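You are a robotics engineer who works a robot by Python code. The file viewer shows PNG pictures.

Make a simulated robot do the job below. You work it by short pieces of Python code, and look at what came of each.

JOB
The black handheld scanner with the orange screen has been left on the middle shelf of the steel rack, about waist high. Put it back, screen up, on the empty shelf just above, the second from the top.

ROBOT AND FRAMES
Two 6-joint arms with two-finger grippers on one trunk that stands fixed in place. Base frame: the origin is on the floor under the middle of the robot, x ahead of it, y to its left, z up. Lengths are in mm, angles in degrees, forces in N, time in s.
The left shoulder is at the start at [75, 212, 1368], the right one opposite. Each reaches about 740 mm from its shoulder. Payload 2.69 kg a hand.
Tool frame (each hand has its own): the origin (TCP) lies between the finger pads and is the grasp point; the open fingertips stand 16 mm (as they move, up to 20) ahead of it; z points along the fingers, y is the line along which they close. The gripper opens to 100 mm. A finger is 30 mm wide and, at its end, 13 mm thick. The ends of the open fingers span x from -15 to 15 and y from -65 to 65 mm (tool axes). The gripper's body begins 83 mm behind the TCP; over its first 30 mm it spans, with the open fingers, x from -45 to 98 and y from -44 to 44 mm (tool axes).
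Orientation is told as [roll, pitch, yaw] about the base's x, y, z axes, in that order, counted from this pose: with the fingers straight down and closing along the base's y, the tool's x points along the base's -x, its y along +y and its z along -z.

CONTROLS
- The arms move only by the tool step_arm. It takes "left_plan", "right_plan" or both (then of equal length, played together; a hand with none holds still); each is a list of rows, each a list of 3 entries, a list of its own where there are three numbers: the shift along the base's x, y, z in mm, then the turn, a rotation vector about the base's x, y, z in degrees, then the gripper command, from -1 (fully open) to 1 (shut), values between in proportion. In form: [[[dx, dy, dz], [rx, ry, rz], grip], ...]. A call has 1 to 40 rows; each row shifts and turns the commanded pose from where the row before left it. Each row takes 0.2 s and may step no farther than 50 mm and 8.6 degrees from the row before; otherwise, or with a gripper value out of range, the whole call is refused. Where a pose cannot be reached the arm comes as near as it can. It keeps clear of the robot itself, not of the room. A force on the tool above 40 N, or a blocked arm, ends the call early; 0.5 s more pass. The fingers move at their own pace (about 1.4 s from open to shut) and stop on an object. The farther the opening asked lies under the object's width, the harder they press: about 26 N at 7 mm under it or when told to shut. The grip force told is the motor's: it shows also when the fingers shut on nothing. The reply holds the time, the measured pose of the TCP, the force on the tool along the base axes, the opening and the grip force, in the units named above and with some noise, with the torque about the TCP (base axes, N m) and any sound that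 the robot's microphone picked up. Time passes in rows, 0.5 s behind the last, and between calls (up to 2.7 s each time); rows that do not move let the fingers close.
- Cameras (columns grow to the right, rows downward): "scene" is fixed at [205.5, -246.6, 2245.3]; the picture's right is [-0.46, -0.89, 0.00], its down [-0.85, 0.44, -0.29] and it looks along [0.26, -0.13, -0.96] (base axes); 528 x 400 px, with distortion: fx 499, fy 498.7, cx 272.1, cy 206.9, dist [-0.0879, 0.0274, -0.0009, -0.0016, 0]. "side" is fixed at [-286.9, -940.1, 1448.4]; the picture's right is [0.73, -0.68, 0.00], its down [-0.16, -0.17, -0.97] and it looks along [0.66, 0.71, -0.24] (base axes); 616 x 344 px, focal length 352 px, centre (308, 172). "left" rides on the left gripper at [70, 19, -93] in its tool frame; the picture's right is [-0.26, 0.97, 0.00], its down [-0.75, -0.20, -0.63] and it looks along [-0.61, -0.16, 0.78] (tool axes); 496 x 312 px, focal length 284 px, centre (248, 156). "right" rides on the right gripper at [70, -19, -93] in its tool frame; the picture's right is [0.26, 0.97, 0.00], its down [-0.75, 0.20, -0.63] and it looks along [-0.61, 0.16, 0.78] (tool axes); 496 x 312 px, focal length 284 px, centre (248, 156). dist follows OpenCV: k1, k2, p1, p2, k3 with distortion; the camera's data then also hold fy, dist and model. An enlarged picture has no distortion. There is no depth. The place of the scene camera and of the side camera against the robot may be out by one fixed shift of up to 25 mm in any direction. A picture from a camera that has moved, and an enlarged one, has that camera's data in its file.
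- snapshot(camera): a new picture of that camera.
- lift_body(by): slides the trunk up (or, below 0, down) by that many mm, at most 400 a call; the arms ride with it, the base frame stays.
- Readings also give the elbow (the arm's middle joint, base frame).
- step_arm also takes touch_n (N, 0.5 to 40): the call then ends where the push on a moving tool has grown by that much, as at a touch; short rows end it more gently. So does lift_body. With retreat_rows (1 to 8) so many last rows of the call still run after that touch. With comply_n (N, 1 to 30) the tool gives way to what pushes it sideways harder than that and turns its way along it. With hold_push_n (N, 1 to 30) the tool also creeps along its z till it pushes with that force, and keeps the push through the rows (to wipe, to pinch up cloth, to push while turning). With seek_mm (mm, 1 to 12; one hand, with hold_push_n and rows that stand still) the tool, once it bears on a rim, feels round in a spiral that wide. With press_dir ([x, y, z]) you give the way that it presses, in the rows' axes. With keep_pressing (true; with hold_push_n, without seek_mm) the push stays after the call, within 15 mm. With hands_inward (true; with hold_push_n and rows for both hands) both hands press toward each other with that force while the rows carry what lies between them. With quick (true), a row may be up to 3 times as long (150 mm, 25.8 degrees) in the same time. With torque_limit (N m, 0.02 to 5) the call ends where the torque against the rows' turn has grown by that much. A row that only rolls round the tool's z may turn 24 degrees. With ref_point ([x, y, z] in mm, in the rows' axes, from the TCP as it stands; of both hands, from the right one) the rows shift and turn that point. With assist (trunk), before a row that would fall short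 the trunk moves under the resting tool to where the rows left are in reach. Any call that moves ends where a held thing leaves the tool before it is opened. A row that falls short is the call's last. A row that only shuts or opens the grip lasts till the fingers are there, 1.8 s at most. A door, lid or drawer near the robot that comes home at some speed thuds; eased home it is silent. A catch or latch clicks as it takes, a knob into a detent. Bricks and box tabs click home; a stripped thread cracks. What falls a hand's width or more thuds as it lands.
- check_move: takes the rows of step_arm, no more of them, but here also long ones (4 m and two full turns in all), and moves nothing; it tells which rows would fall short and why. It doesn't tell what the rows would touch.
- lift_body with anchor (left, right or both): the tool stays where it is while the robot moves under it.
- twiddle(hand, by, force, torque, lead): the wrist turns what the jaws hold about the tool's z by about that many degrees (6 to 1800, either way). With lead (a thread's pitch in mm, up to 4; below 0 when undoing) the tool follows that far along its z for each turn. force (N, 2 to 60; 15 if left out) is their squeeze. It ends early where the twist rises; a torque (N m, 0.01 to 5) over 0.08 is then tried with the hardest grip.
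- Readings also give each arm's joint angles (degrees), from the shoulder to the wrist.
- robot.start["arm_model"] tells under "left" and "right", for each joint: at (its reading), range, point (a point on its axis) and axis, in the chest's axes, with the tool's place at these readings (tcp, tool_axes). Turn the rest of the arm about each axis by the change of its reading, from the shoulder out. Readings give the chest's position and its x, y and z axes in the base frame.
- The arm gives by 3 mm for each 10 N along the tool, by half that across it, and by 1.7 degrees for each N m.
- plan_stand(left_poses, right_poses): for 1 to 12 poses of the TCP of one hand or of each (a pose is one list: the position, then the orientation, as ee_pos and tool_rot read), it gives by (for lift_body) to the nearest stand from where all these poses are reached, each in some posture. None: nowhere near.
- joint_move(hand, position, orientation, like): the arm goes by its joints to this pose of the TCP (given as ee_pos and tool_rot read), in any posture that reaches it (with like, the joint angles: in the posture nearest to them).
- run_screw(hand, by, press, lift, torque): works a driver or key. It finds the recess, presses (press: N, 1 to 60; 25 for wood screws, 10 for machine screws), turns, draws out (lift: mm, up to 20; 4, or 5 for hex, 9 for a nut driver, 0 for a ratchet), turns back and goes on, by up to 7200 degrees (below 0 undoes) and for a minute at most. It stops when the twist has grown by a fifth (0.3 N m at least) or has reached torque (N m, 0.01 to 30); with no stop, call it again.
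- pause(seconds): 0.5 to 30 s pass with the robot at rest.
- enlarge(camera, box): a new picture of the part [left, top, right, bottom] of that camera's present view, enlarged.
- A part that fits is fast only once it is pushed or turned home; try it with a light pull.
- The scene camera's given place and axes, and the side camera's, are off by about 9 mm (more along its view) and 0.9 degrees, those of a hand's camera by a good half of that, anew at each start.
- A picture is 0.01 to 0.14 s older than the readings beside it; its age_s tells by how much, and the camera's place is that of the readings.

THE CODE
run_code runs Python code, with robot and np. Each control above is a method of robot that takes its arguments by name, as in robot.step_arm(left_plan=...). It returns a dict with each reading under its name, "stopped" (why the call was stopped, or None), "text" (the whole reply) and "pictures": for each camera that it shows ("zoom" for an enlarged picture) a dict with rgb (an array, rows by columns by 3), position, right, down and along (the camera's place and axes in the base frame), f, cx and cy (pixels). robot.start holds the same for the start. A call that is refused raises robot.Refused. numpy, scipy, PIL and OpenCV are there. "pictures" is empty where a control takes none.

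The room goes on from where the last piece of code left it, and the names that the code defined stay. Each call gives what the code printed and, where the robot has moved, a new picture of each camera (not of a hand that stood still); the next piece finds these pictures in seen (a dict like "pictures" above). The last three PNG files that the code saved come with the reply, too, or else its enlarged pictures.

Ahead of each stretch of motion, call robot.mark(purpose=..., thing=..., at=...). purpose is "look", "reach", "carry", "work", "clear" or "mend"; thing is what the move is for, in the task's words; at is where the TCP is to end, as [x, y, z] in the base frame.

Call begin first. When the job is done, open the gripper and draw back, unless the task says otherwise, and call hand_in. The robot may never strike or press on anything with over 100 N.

Request:
begin()

```text
The code runs in /workdir/runs/start0.
t: 0.0
left_ee_pos: [270.3, 287.3, 1452.8]
left_tool_rot: [-0.1, -0.1, 0.0]
left_wrist_force: [0.6, 0.0, 0.3]
left_wrist_torque: [0.0, 0.02, 0.0]
left_grip_width: 100.0
left_grip_force: 0.0
left_joint angles: [16.1, 146.3, 0.0, 100.4, -31.9, 96.6, -169.4]
left_elbow: [51.3, 370.6, 1606.8]
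right_ee_pos: [175.8, -270.1, 1454.4]
right_tool_rot: [0.0, 0.0, 0.0]
right_wrist_force: [-0.4, 0.0, 0.1]
right_wrist_torque: [-0.02, 0.04, -0.01]
right_grip_width: 100.1
right_grip_force: 0.0
right_joint angles: [41.5, 135.4, 0.0, 114.9, -31.2, 108.8, -149.0]
right_elbow: [13.1, -420.7, 1561.5]
trunk travel left (down, up): [-925.0, 15.0]
chest position: [-1.5, -1.2, 1367.5]
chest axes: [[1.0, 0.0002, 0.0], [-0.0002, 1.0, 0.0], [0.0, 0.0, 1.0]]
at 0 s; pictures: scene, right, left, side
```

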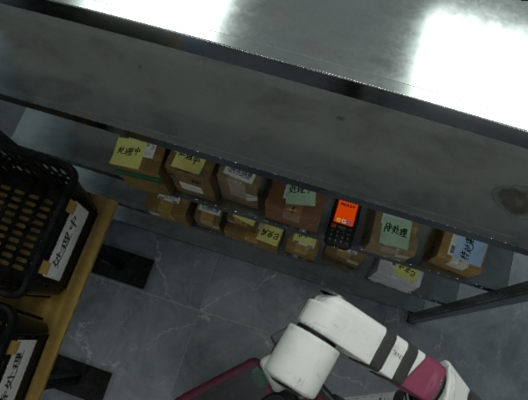

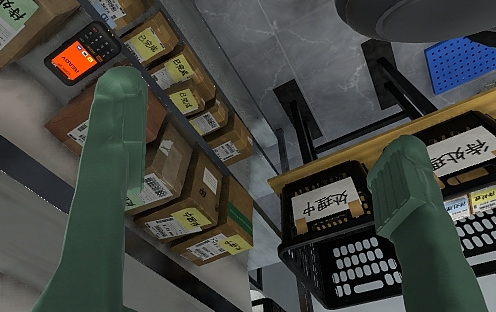

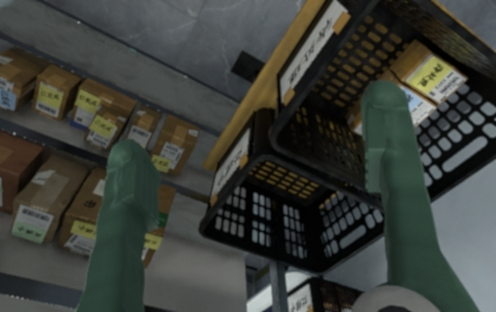

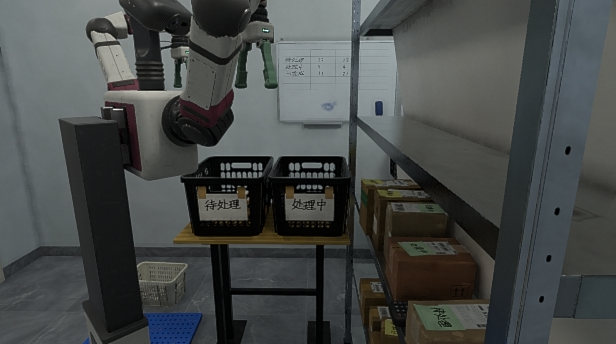

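```python
import numpy as np, json
from PIL import Image
S=robot.start
print(S.keys())
for k,p in S['pictures'].items():
    print(k,{a:(b if a!='rgb' else b.shape) for a,b in p.items()})
print(S['arm_model'])
z1=robot.enlarge(camera='scene',box=[300,180,400,270])
z2=robot.enlarge(camera='right',box=[20,0,160,110])
z3=robot.enlarge(camera='side',box=[340,220,500,344])
for z in (z1,z2,z3):
    print({a:(b if a!='rgb' else b.shape) for a,b in z['pictures']['zoom'].items()})
```

```text
dict_keys(['stopped', 'text', 't', 'left_ee_pos', 'left_tool_rot', 'left_wrist_force', 'left_wrist_torque', 'left_grip_width', 'left_grip_force', 'left_joint angles', 'left_elbow', 'right_ee_pos', 'right_tool_rot', 'right_wrist_force', 'right_wrist_torque', 'right_grip_width', 'right_grip_force', 'right_joint angles', 'right_elbow', 'trunk travel left (down, up)', 'chest position', 'chest axes', 'pictures', 'arm_model'])
scene {'position': array([ 205.5, -246.6, 2245.3]), 'right': array([-0.4608, -0.8875,  0.    ]), 'down': array([-0.8488,  0.4407, -0.2919]), 'along': array([ 0.2591, -0.1345, -0.9564]), 'f': 499.0, 'cx': 272.1, 'cy': 206.9, 'fy': 498.7, 'dist': array([-0.0879,  0.0274, -0.0009, -0.0016,  0.    ]), 'model': 'radial', 'age_s': 0.038, 'rgb': (400, 528, 3)}
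right {'position': array([ 106.3, -288.5, 1546.8]), 'right': array([-0.2583,  0.9661,  0.001 ]), 'down': array([0.7503, 0.1999, 0.6301]), 'along': array([ 0.6085,  0.1635, -0.7765]), 'f': 283.5, 'cx': 248.0, 'cy': 156.0, 'age_s': 0.035, 'rgb': (312, 496, 3)}
left {'position': array([ 200.4,  305.8, 1546.5]), 'right': array([ 2.559e-01,  9.667e-01, -1.000e-04]), 'down': array([ 0.7502, -0.1986,  0.6306]), 'along': array([ 0.6096, -0.1615, -0.7761]), 'f': 283.5, 'cx': 248.0, 'cy': 156.0, 'age_s': 0.013, 'rgb': (312, 496, 3)}
side {'position': array([-286.9, -940.1, 1448.4]), 'right': array([ 0.731 , -0.6824,  0.    ]), 'down': array([-0.1627, -0.1743, -0.9712]), 'along': array([ 0.6627,  0.7099, -0.2384]), 'f': 352.3, 'cx': 308.0, 'cy': 172.0, 'age_s': 0.034, 'rgb': (344, 616, 3)}
{'left': {'at': [16.15, 146.34, 0.0, 100.41, -31.92, 96.62, -169.43], 'range': [[-66.0, 170.0], [-23.0, 147.0], [0.0, 0.0], [2.0, 144.0], [-164.0, 164.0], [-115.0, 115.0], [-172.0, 172.0]], 'point': [[69.9, 148.0, 0.1], [75.2, 212.0, 0.8], [60.1, 260.5, 70.5], [51.2, 371.4, 240.7], [124.7, 372.4, 272.6], [270.5, 287.3, 291.0], [270.6, 287.3, 236.0]], 'axis': [[0.0, -0.9553, -0.2955], [0.9605, -0.0822, 0.2657], [0.0, 0.0, 0.0], [0.2157, 0.8233, -0.5251], [-0.9765, 0.1823, -0.1153], [0.1835, 0.983, 0.0001], [-0.0001, -0.0001, 1.0]], 'slides': [False, False, False, False, False, False, False], 'tcp': [270.6, 287.3, 86.0], 'tool_axes': [[-1.0, 0.0, -0.0001], [0.0, 1.0, 0.0001], [0.0001, 0.0001, -1.0]]}, 'right': {'at': [41.49, 135.4, 0.0, 114.93, -31.23, 108.75, -148.97], 'range': [[-66.0, 170.0], [-23.0, 147.0], [0.0, 0.0], [2.0, 144.0], [-164.0, 164.0], [-115.0, 115.0], [-172.0, 172.0]], 'point': [[69.9, -148.0, 0.1], [82.5, -210.8, 4.6], [55.5, -274.4, 56.3], [13.1, -417.5, 194.3], [75.0, -396.9,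 240.8], [175.5, -270.0, 292.2], [175.5, -270.0, 237.2]], 'axis': [[0.0, -0.9553, 0.2955], [-0.7491, -0.1958, -0.6329], [0.0, 0.0, 0.0], [-0.5838, 0.6467, 0.491], [0.8113, 0.4883, 0.3216], [-0.5156, 0.8568, -0.0001], [0.0001, 0.0, -1.0]], 'slides': [False, False, False, False, False, False, False], 'tcp': [175.6, -270.0, 87.2], 'tool_axes': [[-1.0, -0.0001, -0.0001], [-0.0001, 1.0, 0.0], [0.0001, 0.0, -1.0]]}}
{'position': array([ 205.5, -246.6, 2245.3]), 'right': array([-0.4608, -0.8875,  0.    ]), 'down': array([-0.8488,  0.4407, -0.2919]), 'along': array([ 0.2591, -0.1345, -0.9564]), 'f': 2195.5, 'cx': -81.3, 'cy': 118.9, 'age_s': 0.038, 'rgb': (399, 528, 3)}
{'position': array([ 106.3, -288.5, 1546.8]), 'right': array([-0.2583,  0.9661,  0.001 ]), 'down': array([0.7503, 0.1999, 0.6301]), 'along': array([ 0.6085,  0.1635, -0.7765]), 'f': 804.2, 'cx': 696.1, 'cy': 442.5, 'age_s': 0.035, 'rgb': (312, 496, 3)}
{'position': array([-286.9, -940.1, 1448.4]), 'right': array([ 0.731 , -0.6824,  0.    ]), 'down': array([-0.1627, -0.1743, -0.9712]), 'along': array([ 0.6627,  0.7099, -0.2384]), 'f': 977.3, 'cx': -2.7, 'cy': -133.2, 'age_s': 0.034, 'rgb': (344, 616, 3)}
at 0 s; pictures: 002_zoom.png, 003_zoom.png, 004_zoom.png
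```

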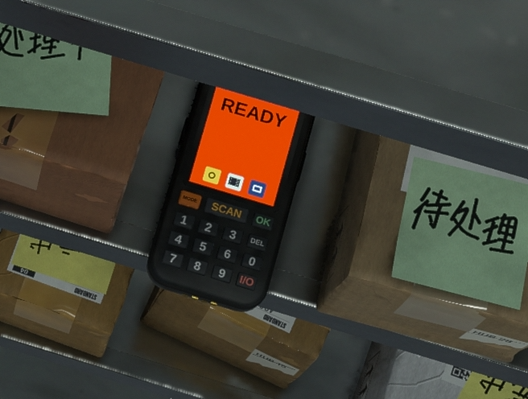

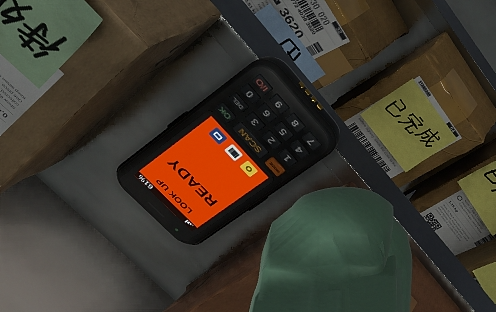

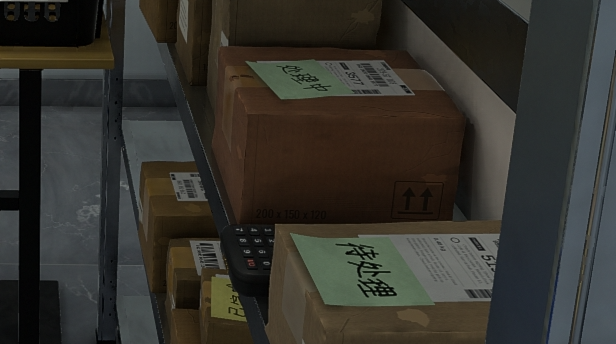

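```python
import cv2
def zoom(cam,box,name=None,gain=1.0,scale=2):
    z=robot.enlarge(camera=cam,box=box)['pictures']['zoom']
    if name: save(z,name,gain,scale)
    return z
def save(z,name,gain=1.0,scale=2):
    im=z['rgb'].astype(float)/255
    im=np.clip(im,0,1)**(1/gain)
    im=cv2.resize((im*255).astype(np.uint8),None,fx=scale,fy=scale,interpolation=cv2.INTER_CUBIC)
    Image.fromarray(im).save(name)
def ray(p,u,v,scale=1):
    u=(u+0.5)/scale-0.5; v=(v+0.5)/scale-0.5
    if 'dist' in p:
        K=np.array([[p['f'],0,p['cx']],[0,p['fy'],p['cy']],[0,0,1]])
        x,y=cv2.undistortPoints(np.array([[[u,v]]],float),K,np.array(p['dist']))[0,0]
    else:
        x=(u-p['cx'])/p['f'];y=(v-p['cy'])/p['f']
    d=np.array(p['along'])+x*np.array(p['right'])+y*np.array(p['down'])
    return np.array(p['position'],float),d/np.linalg.norm(d)
def tri(rs):
    A=np.zeros((3,3));b=np.zeros(3)
    for o,d in rs:
        M=np.eye(3)-np.outer(d,d);A+=M;b+=M@o
    X=np.linalg.solve(A,b)
    return X,[round(float(np.linalg.norm(np.cross(X-o,d))),1) for o,d in rs]
def proj(p,X,scale=1):
    q=np.array(X,float)-p['position']
    x=q@p['right']/(q@p['along']);y=q@p['down']/(q@p['along'])
    if 'dist' in p:
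        k1,k2,p1,p2,k3=p['dist'];r2=x*x+y*y;c=1+k1*r2+k2*r2*r2
        x,y=x*c+2*p1*x*y+p2*(r2+2*x*x),y*c+p1*(r2+2*y*y)+2*p2*x*y
    return (np.array([p['cx']+p['f']*x,p['cy']+p.get('fy',p['f'])*y])+0.5)*scale-0.5
def onz(r,z):
    o,d=r;return o+d*(z-o[2])/d[2]
np.set_printoptions(precision=1,suppress=True)
A=zoom('scene',[300,190,388,257],'a.png',1.6)
B=zoom('right',[30,15,140,90],'b.png',1.6)
C=zoom('side',[355,280,460,339],'c.png',1.8)
```

```text
at 0 s; pictures: a.png, b.png, c.png
```

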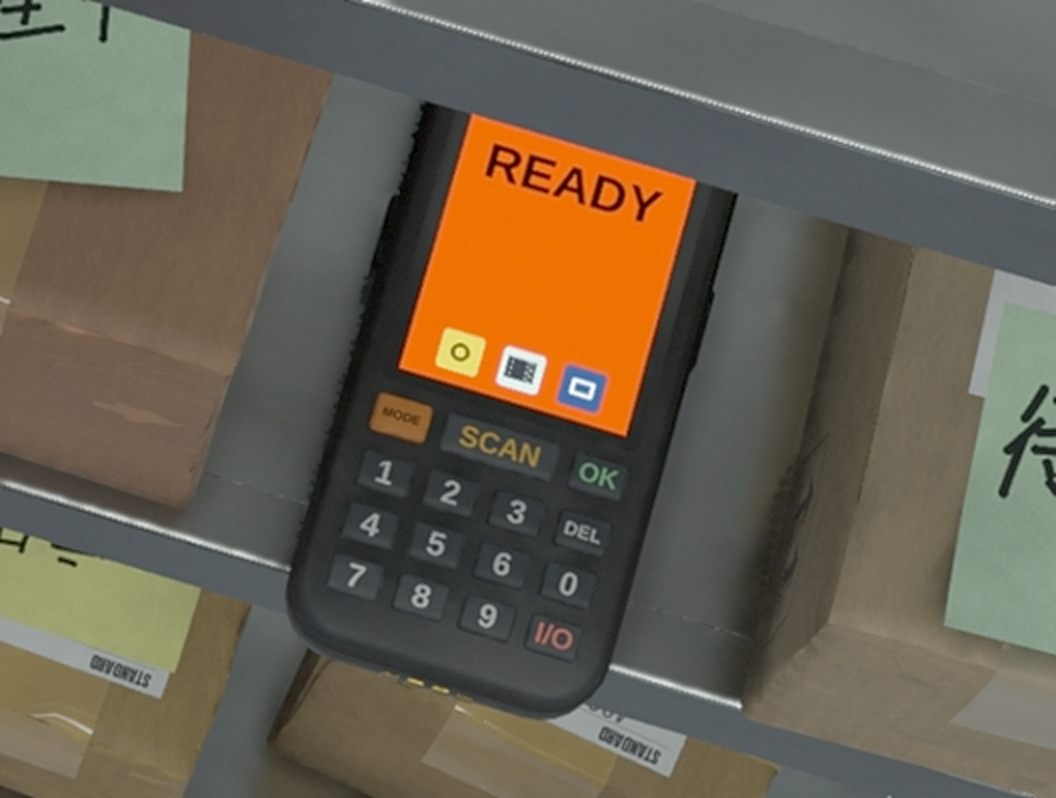

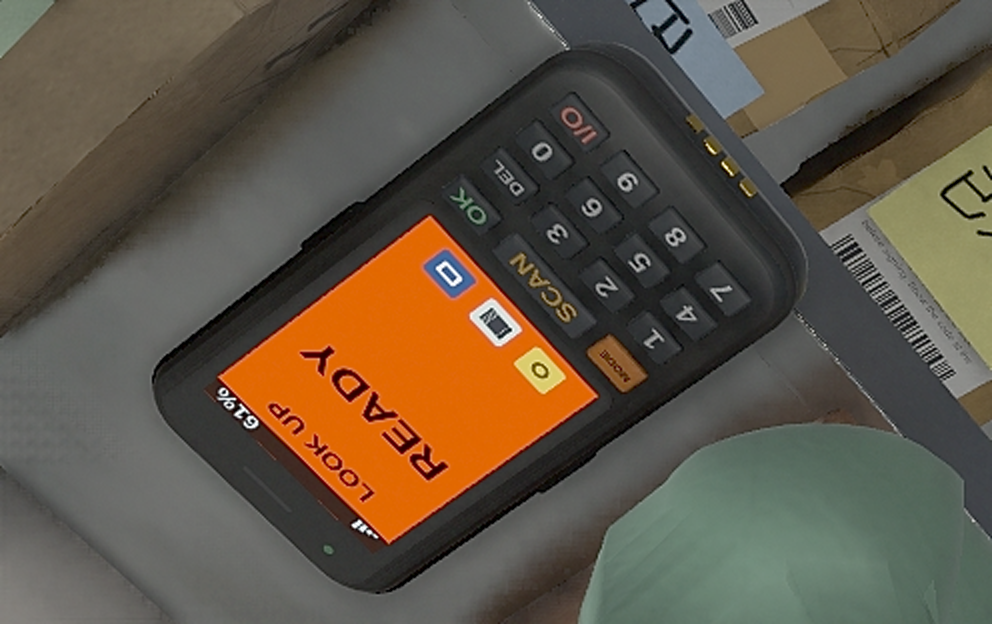

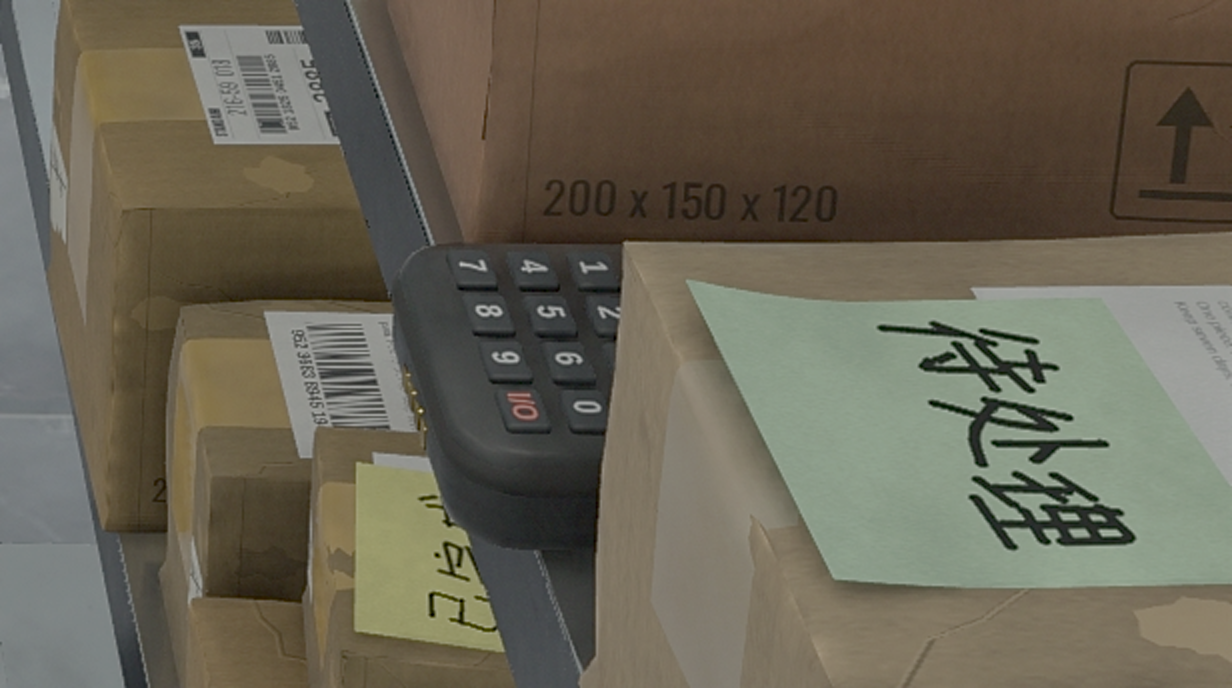

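```python
pts={'7':((356,575),(722,291),(472,268)),'8':((421,597),(677,236),(488,312)),'9':((487,616),(628,181),(505,359)),'IO':((553,636),(578,123),(524,406)),
'4':((369,524),(688,314),(534,266)),'5':((436,544),(641,262),(550,312)),'6':((501,564),(592,208),(568,359)),'0':((568,584),(542,152),(587,407)),'1':((384,472),(653,338),(592,267)),
'sBL':((399,368),(599,396),None),'sBR':((626,436),(429,215),None),'yel':((460,352),(540,370),None),'blu':((582,388),(448,273),None)}
for k,(a,b,c) in pts.items():
    ra,rb=ray(A,*a,2),ray(B,*b,2)
    s=[k,tri([ra,rb])]
    if c: 
        rc=ray(C,*c,2); s+=[tri([ra,rb,rc]),tri([ra,rc]),tri([rb,rc])]
    print(*s)
P=S['pictures']
save(P['scene'],'a.png',1.6,3);save(P['side'],'b.png',1.6,3);save(P['right'],'c.png',1.6,3)
```

```text
7 (array([ 425.1, -551.2,  833. ]), [1.3, 1.3]) (array([ 400.5, -525.1,  919. ]), [13.1, 13.3, 4.6]) (array([ 407.2, -525.4,  922.2]), [6.9, 6.9]) (array([ 389.4, -522.9,  924.4]), [6.1, 6.1])
8 (array([ 412.8, -563.5,  831.4]), [2.0, 2.0]) (array([ 389. , -536. ,  919.1]), [13.0, 13.6, 4.4]) (array([ 396. , -536.4,  922.2]), [6.5, 6.5]) (array([ 378.1, -533.8,  924.5]), [6.5, 6.5])
9 (array([ 400.9, -576.2,  830.8]), [2.7, 2.7]) (array([ 378. , -547.4,  919.2]), [13.1, 13.7, 4.4]) (array([ 385.2, -547.6,  921.9]), [6.6, 6.6]) (array([ 366.9, -545.2,  924.6]), [6.5, 6.5])
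IO (array([ 388.7, -588.9,  829.9]), [3.5, 3.5]) (array([ 366.7, -558.7,  919.5]), [13.1, 14.1, 4.3]) (array([ 374.4, -558.8,  922. ]), [6.3, 6.3]) (array([ 355.6, -556.6,  925.1]), [6.8, 6.8])
4 (array([ 434.4, -560.4,  834.4]), [1.8, 1.8]) (array([ 409.6, -534. ,  919.3]), [12.9, 13.7, 4.6]) (array([ 416.6, -534.2,  922.6]), [6.4, 6.4]) (array([ 398.2, -531.9,  924.9]), [6.6, 6.6])
5 (array([ 422.2, -572.7,  834.5]), [2.2, 2.2]) (array([ 398.3, -545.2,  919.3]), [12.9, 13.6, 4.5]) (array([ 405.3, -545.5,  922.4]), [6.6, 6.6]) (array([ 387.1, -543. ,  924.8]), [6.4, 6.4])
6 (array([ 409.9, -584.9,  834.9]), [2.9, 2.9]) (array([ 387.2, -556.5,  919.4]), [12.9, 13.6, 4.4]) (array([ 394.5, -556.5,  922.1]), [6.4, 6.4]) (array([ 376. , -554.3,  924.9]), [6.3, 6.3])
0 (array([ 397.6, -597.3,  835. ]), [3.4, 3.4]) (array([ 376. , -567.8,  919.6]), [12.9, 13.7, 4.3]) (array([ 383.3, -567.8,  922.2]), [6.4, 6.4]) (array([ 364.9, -565.5,  925.1]), [6.4, 6.4])
1 (array([ 443.7, -569.8,  836.7]), [2.0, 2.0]) (array([ 418.5, -543. ,  919.4]), [13.1, 13.6, 4.8]) (array([ 425.6, -543. ,  922.6]), [6.7, 6.7]) (array([ 406.7, -540.8,  925.2]), [6.3, 6.3])
sBL (array([ 464.3, -584.9,  840.9]), [1.8, 1.8])
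sBR (array([ 422.2, -627.4,  841. ]), [3.8, 3.8])
yel (array([ 460.4, -600.6,  841.9]), [2.5, 2.5])
blu (array([ 437.9, -623.6,  841.6]), [3.6, 3.6])
at 0 s; pictures: a.png, b.png, c.png
```

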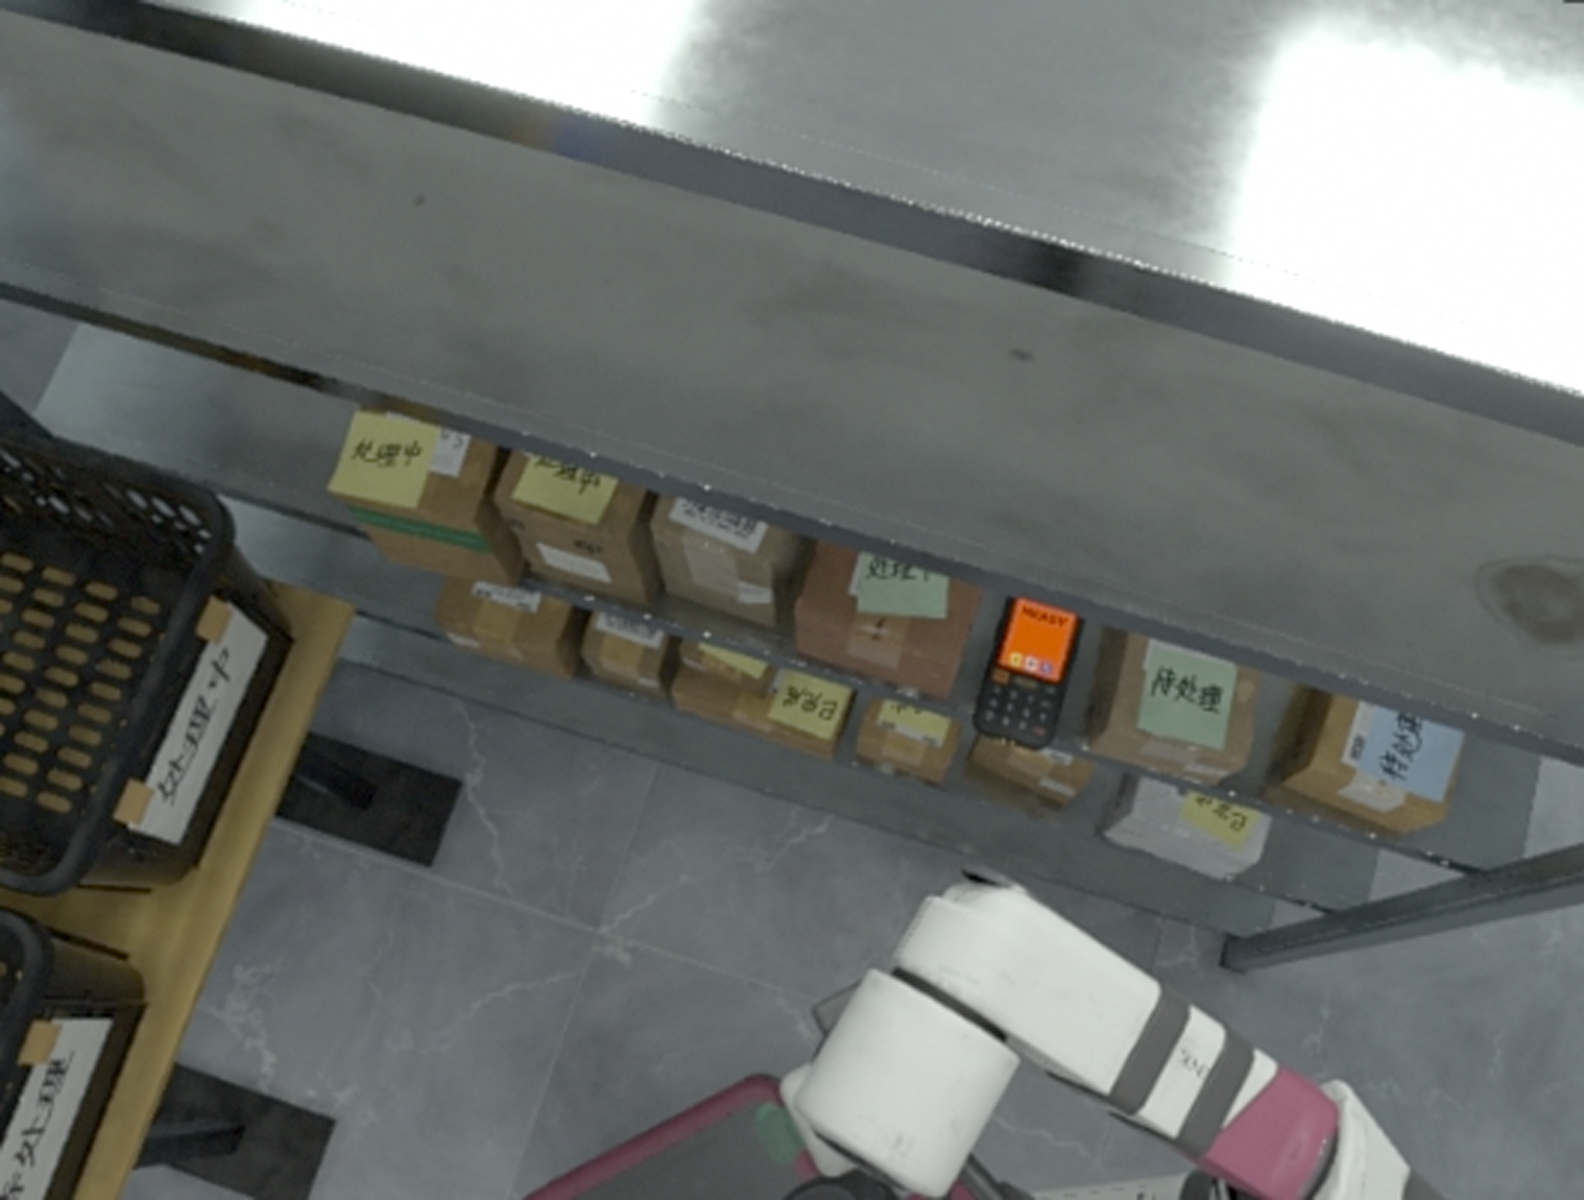

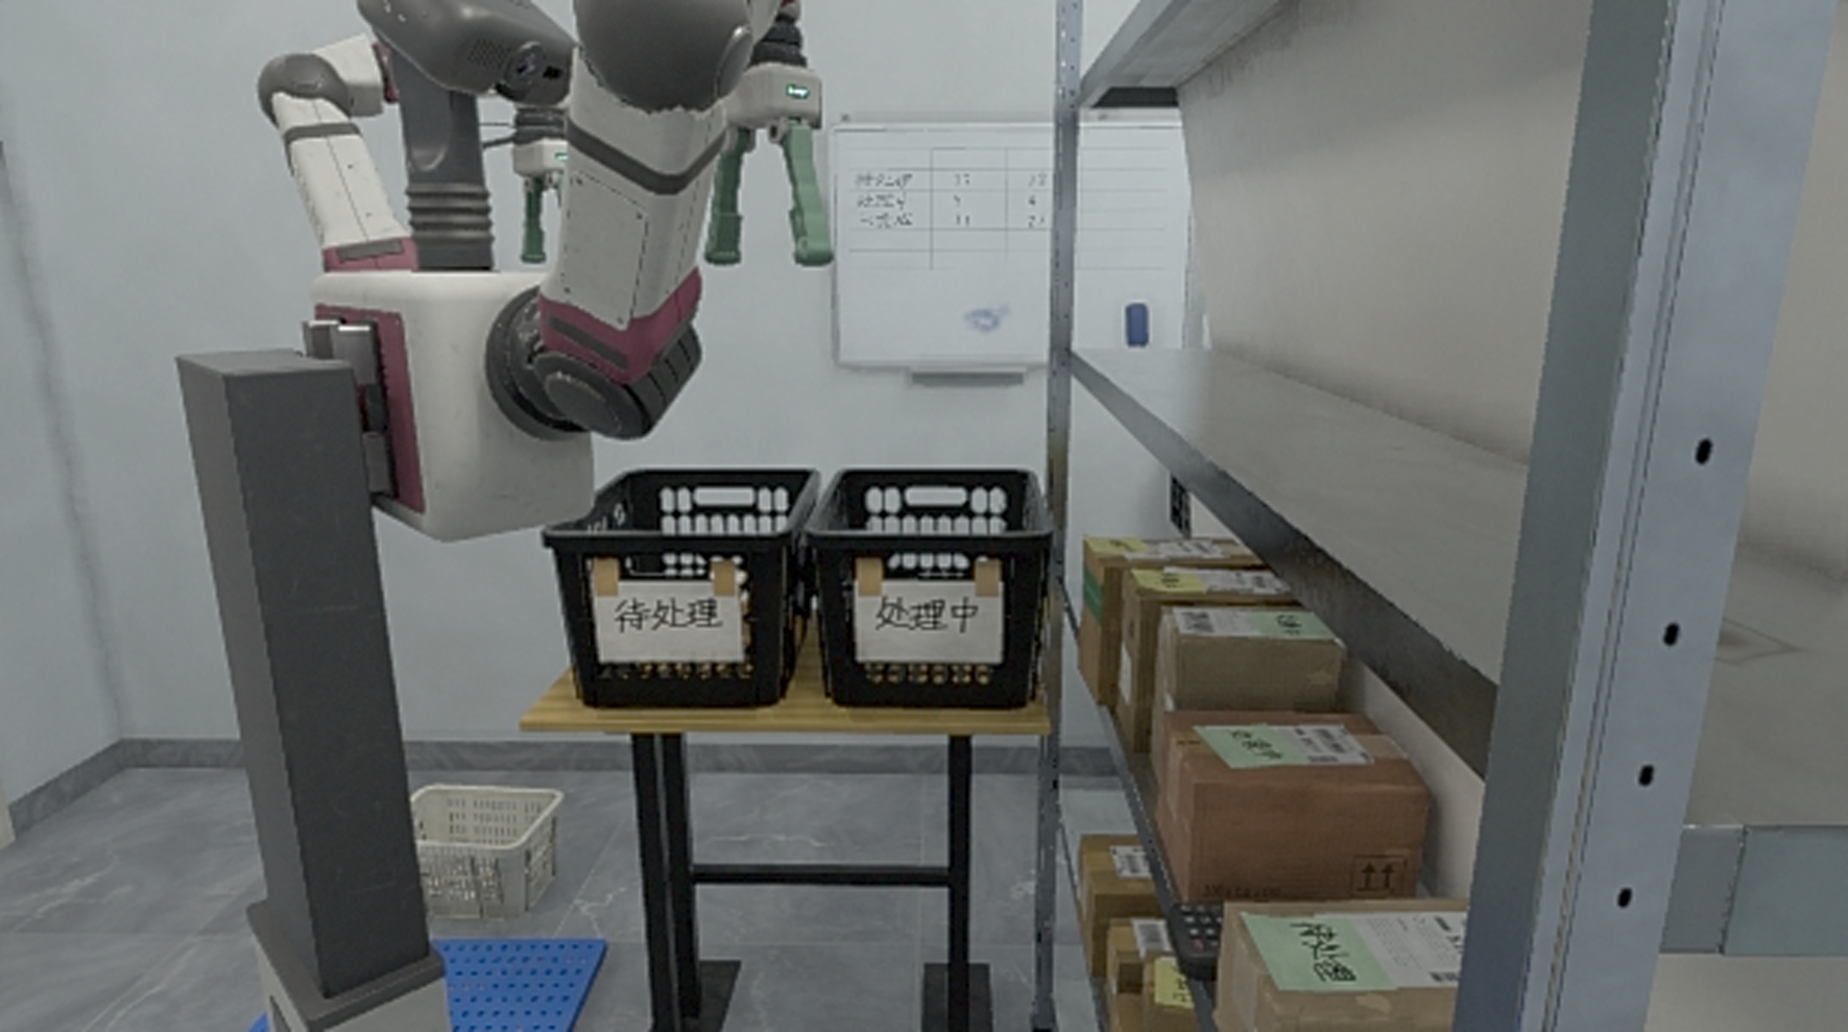

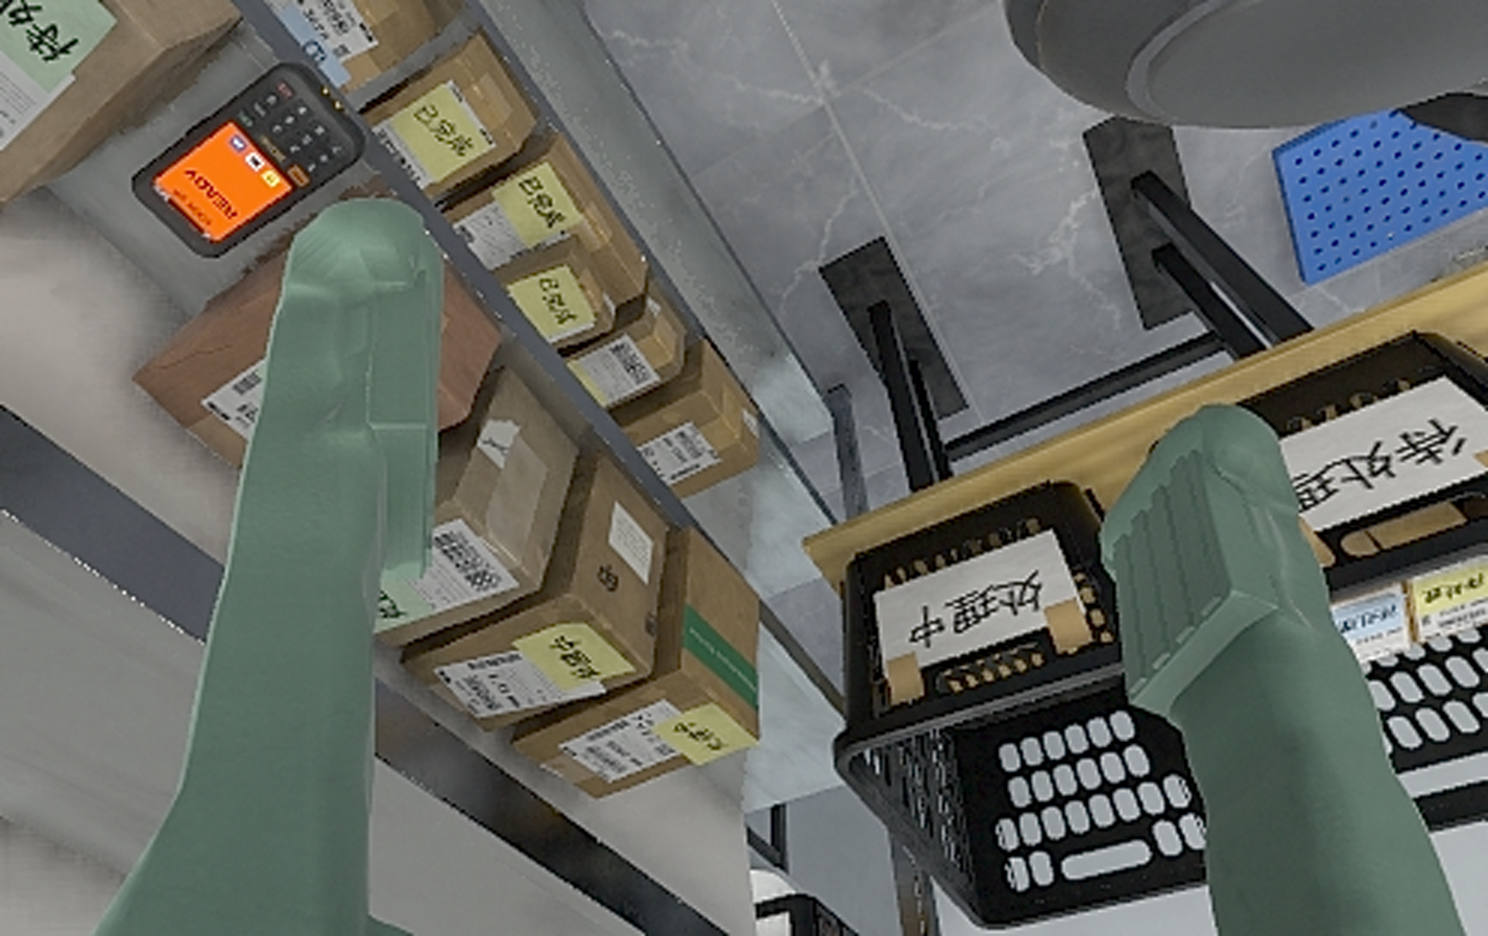

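```python
def plane(p,a,b,s):
    o,d1=ray(p,*a,s);_,d2=ray(p,*b,s);n=np.cross(d1,d2);n/=np.linalg.norm(n);return n,n@o
def line2(p1,p2,near=[400,-550,1000]):
    d=np.cross(p1[0],p2[0]);d/=np.linalg.norm(d)
    X=np.linalg.solve(np.array([p1[0],p2[0],d]),[p1[1],p2[1],d@near]);return X,(d*1000)
sc2=plane(P['scene'],(595,455),(1470,715),3);sd2=plane(P['side'],(1072,350),(1497,683),3);r2=plane(P['right'],(0,510),(200,640),3)
print(line2(sc2,sd2),line2(sc2,r2))
sc1=plane(P['scene'],(900,200),(1200,280),3);sd1=plane(P['side'],(1080,80),(1140,0),3)
print(line2(sc1,sd1))
D=zoom('scene',[90,120,330,300],'a.png',1.6,3)
E=zoom('right',[110,110,340,280],'b.png',1.6,3)
F=zoom('side',[270,150,490,280],'c.png',1.8,3)
```

```text
(array([ 398.3, -545.3, 1288.4]), array([-708.4, -705.8,    7.2])) (array([ 401.2, -547. , 1279.2]), array([709.2, 704.9, -10.7]))
(array([ 389.4, -539.6, 1716.8]), array([-696.8, -717.2,    0.1]))
at 0 s; pictures: a.png, b.png, c.png
```

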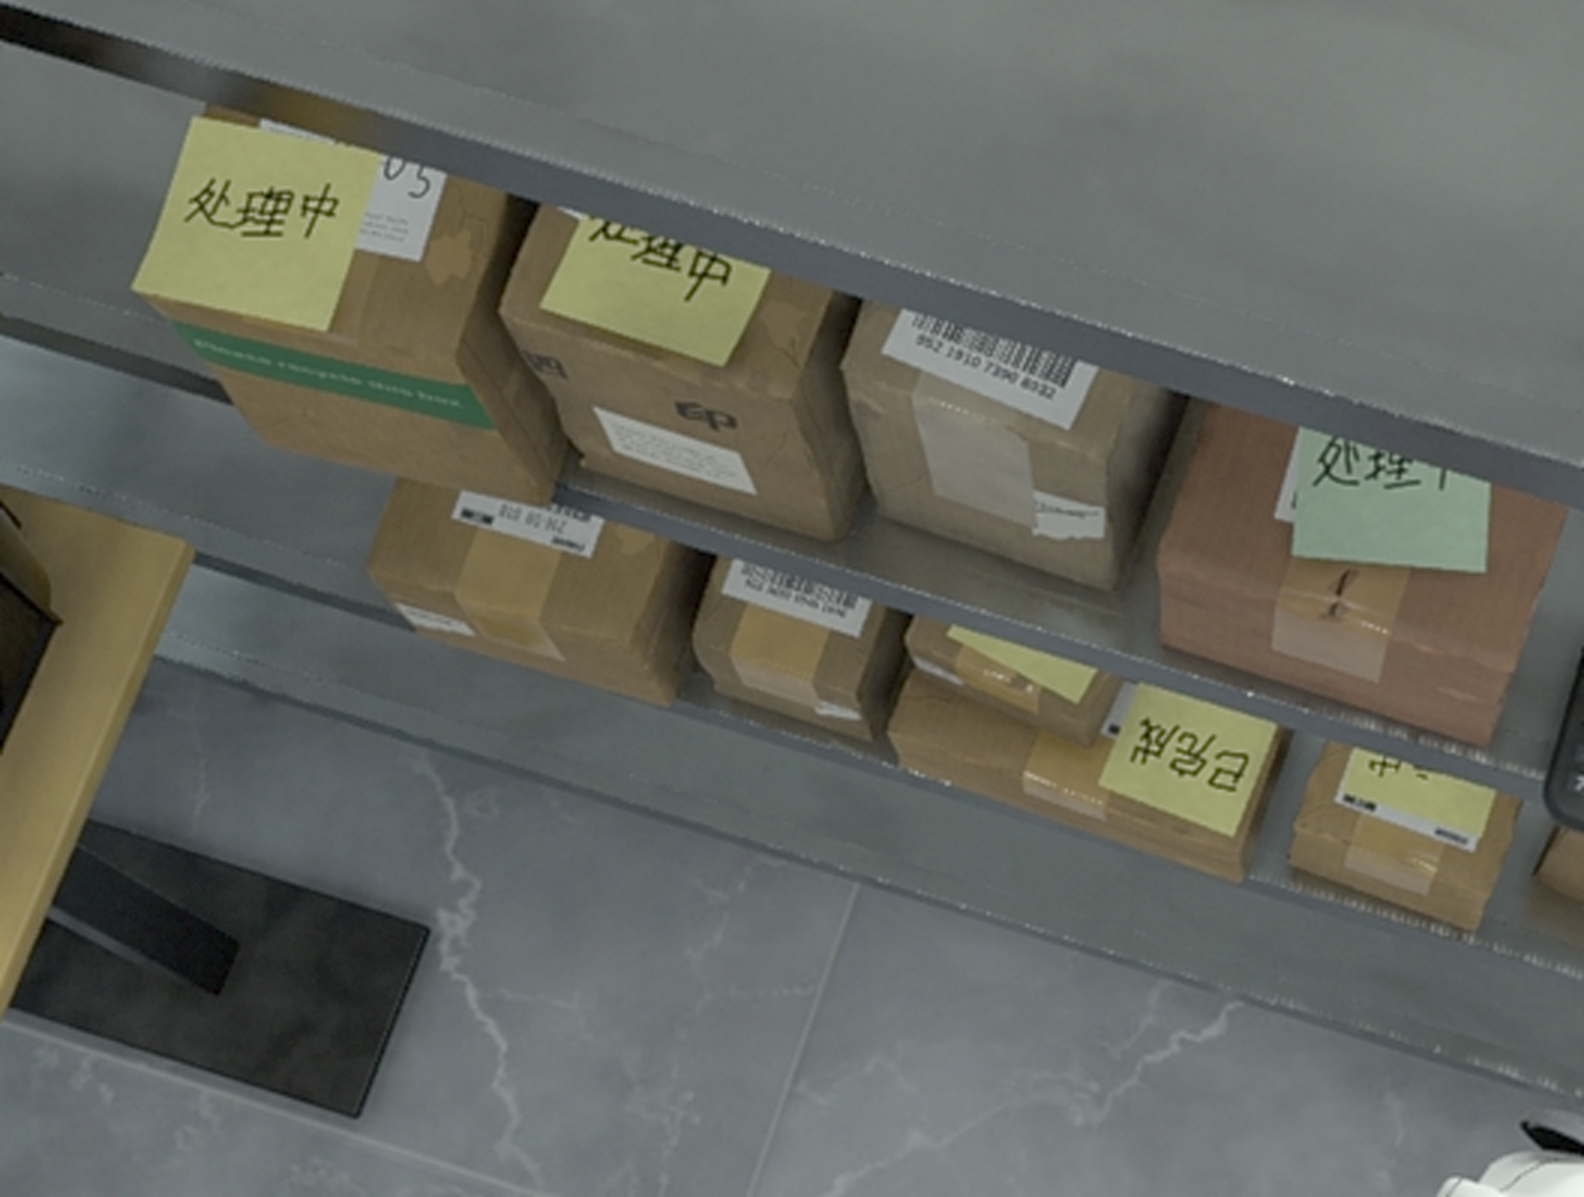

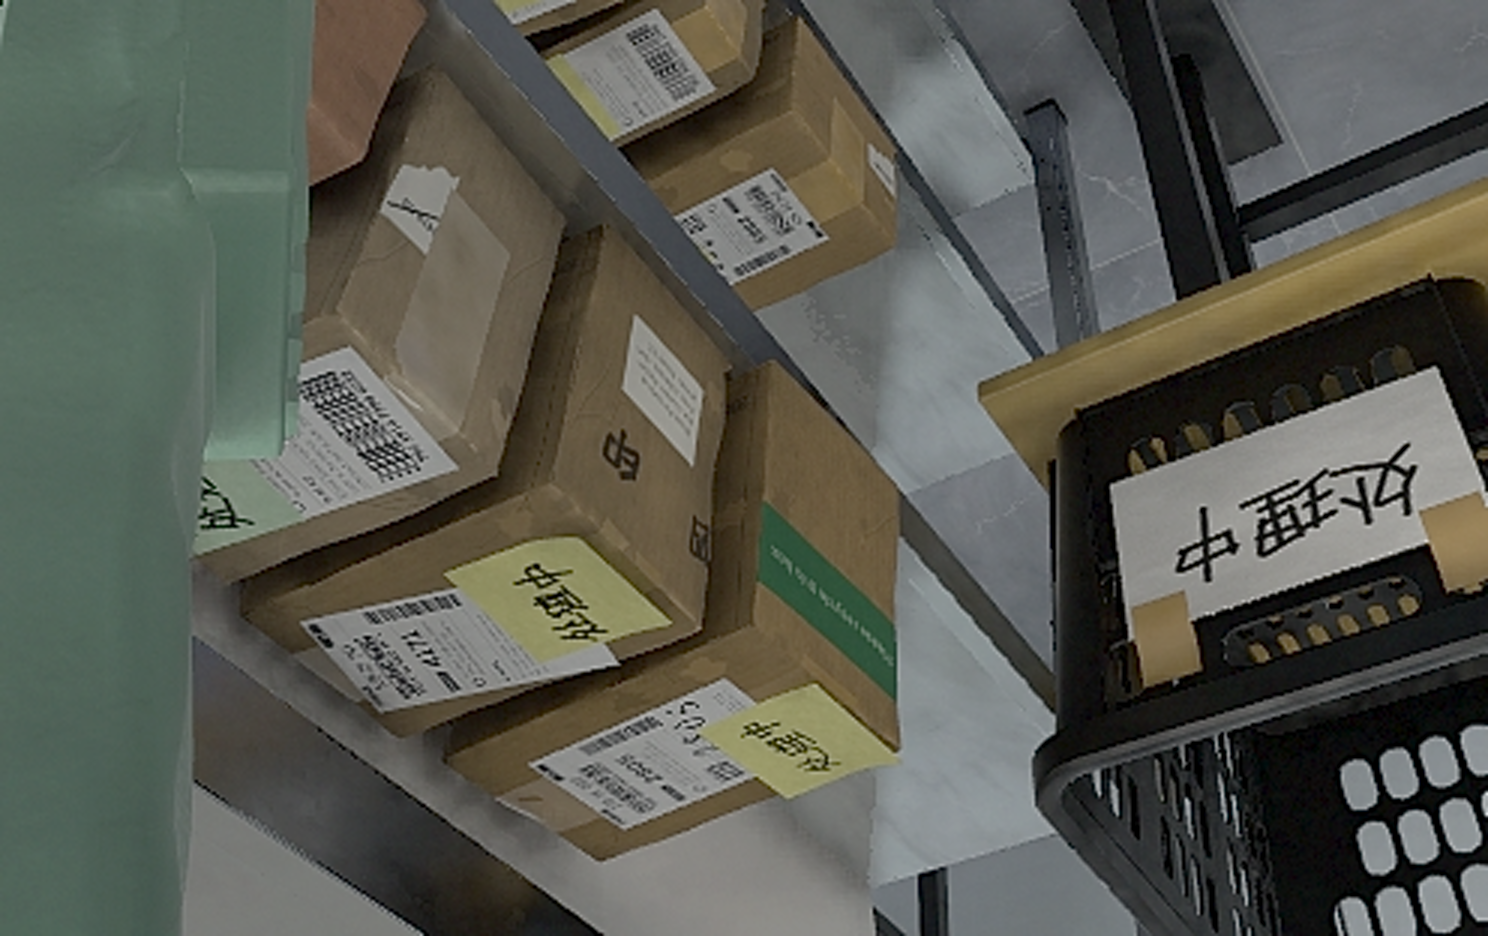

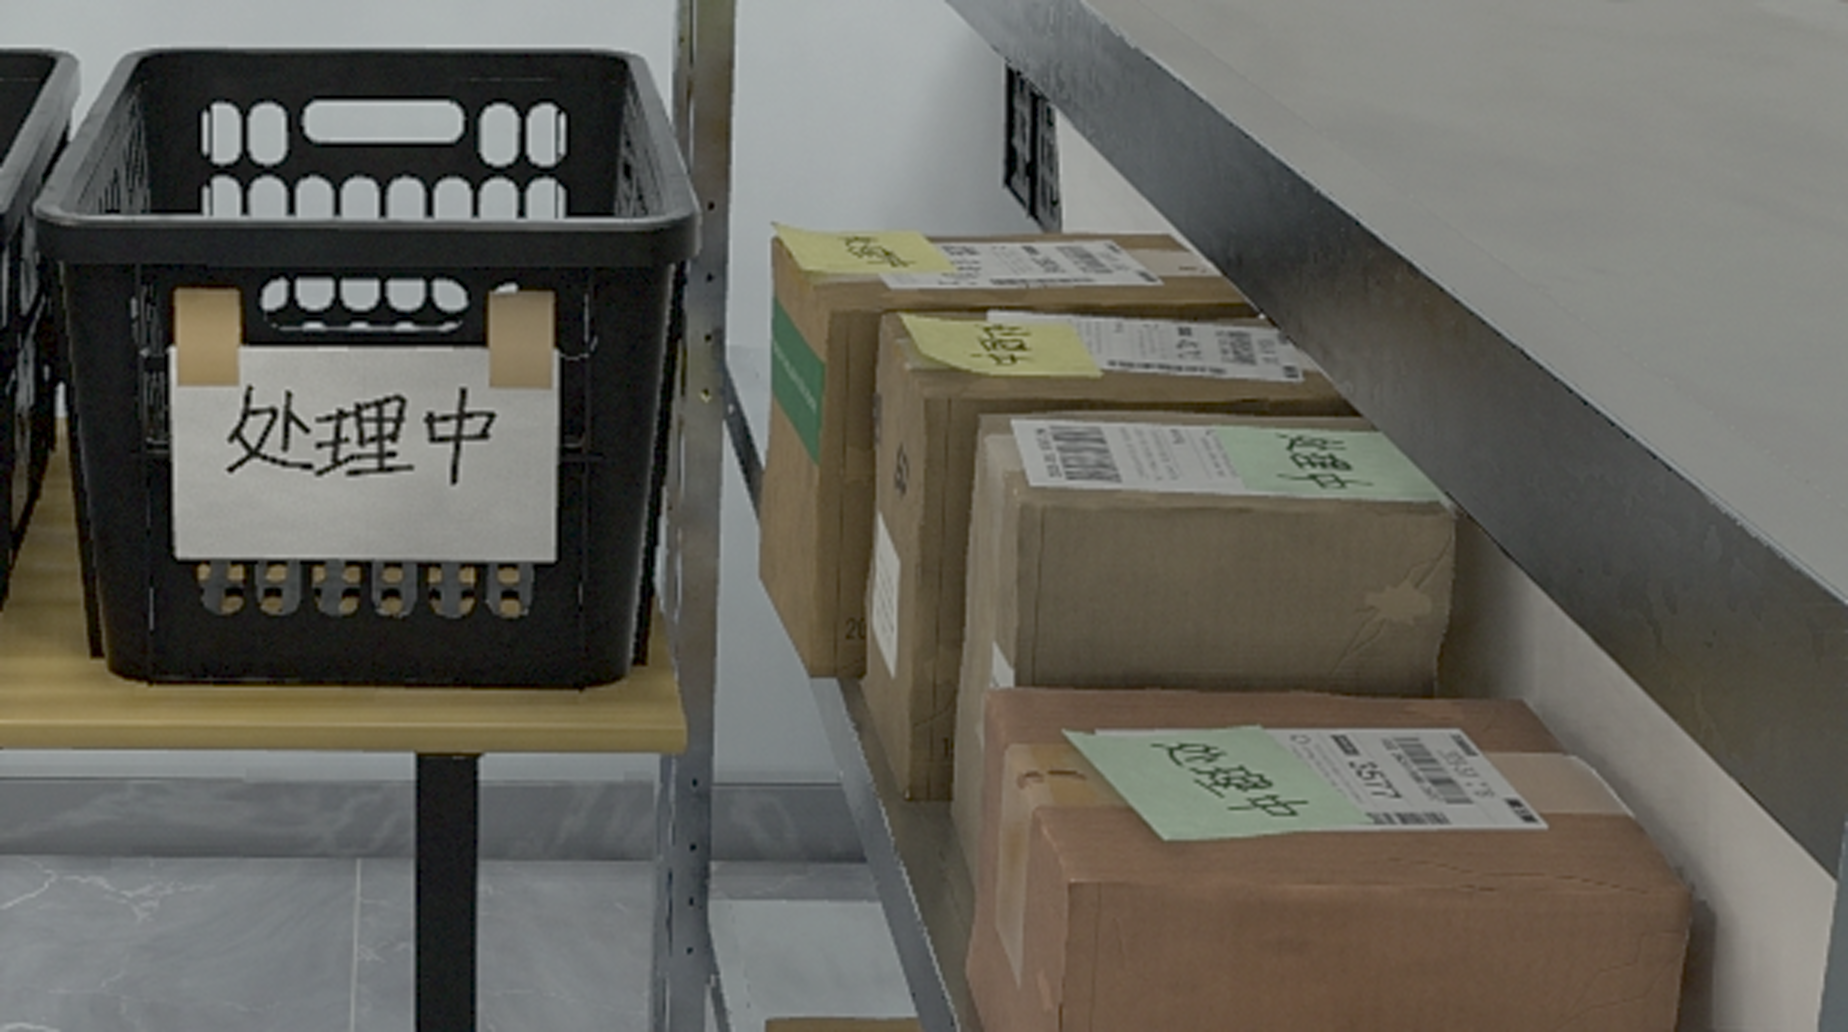

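```python
G=zoom('left',[0,30,300,280],'a.png',1.6,3)
H=zoom('scene',[0,170,230,400],'b.png',1.6,3)
I=zoom('right',[250,10,496,240],'c.png',1.6,3)
```

```text
at 0 s; pictures: a.png, b.png, c.png
```

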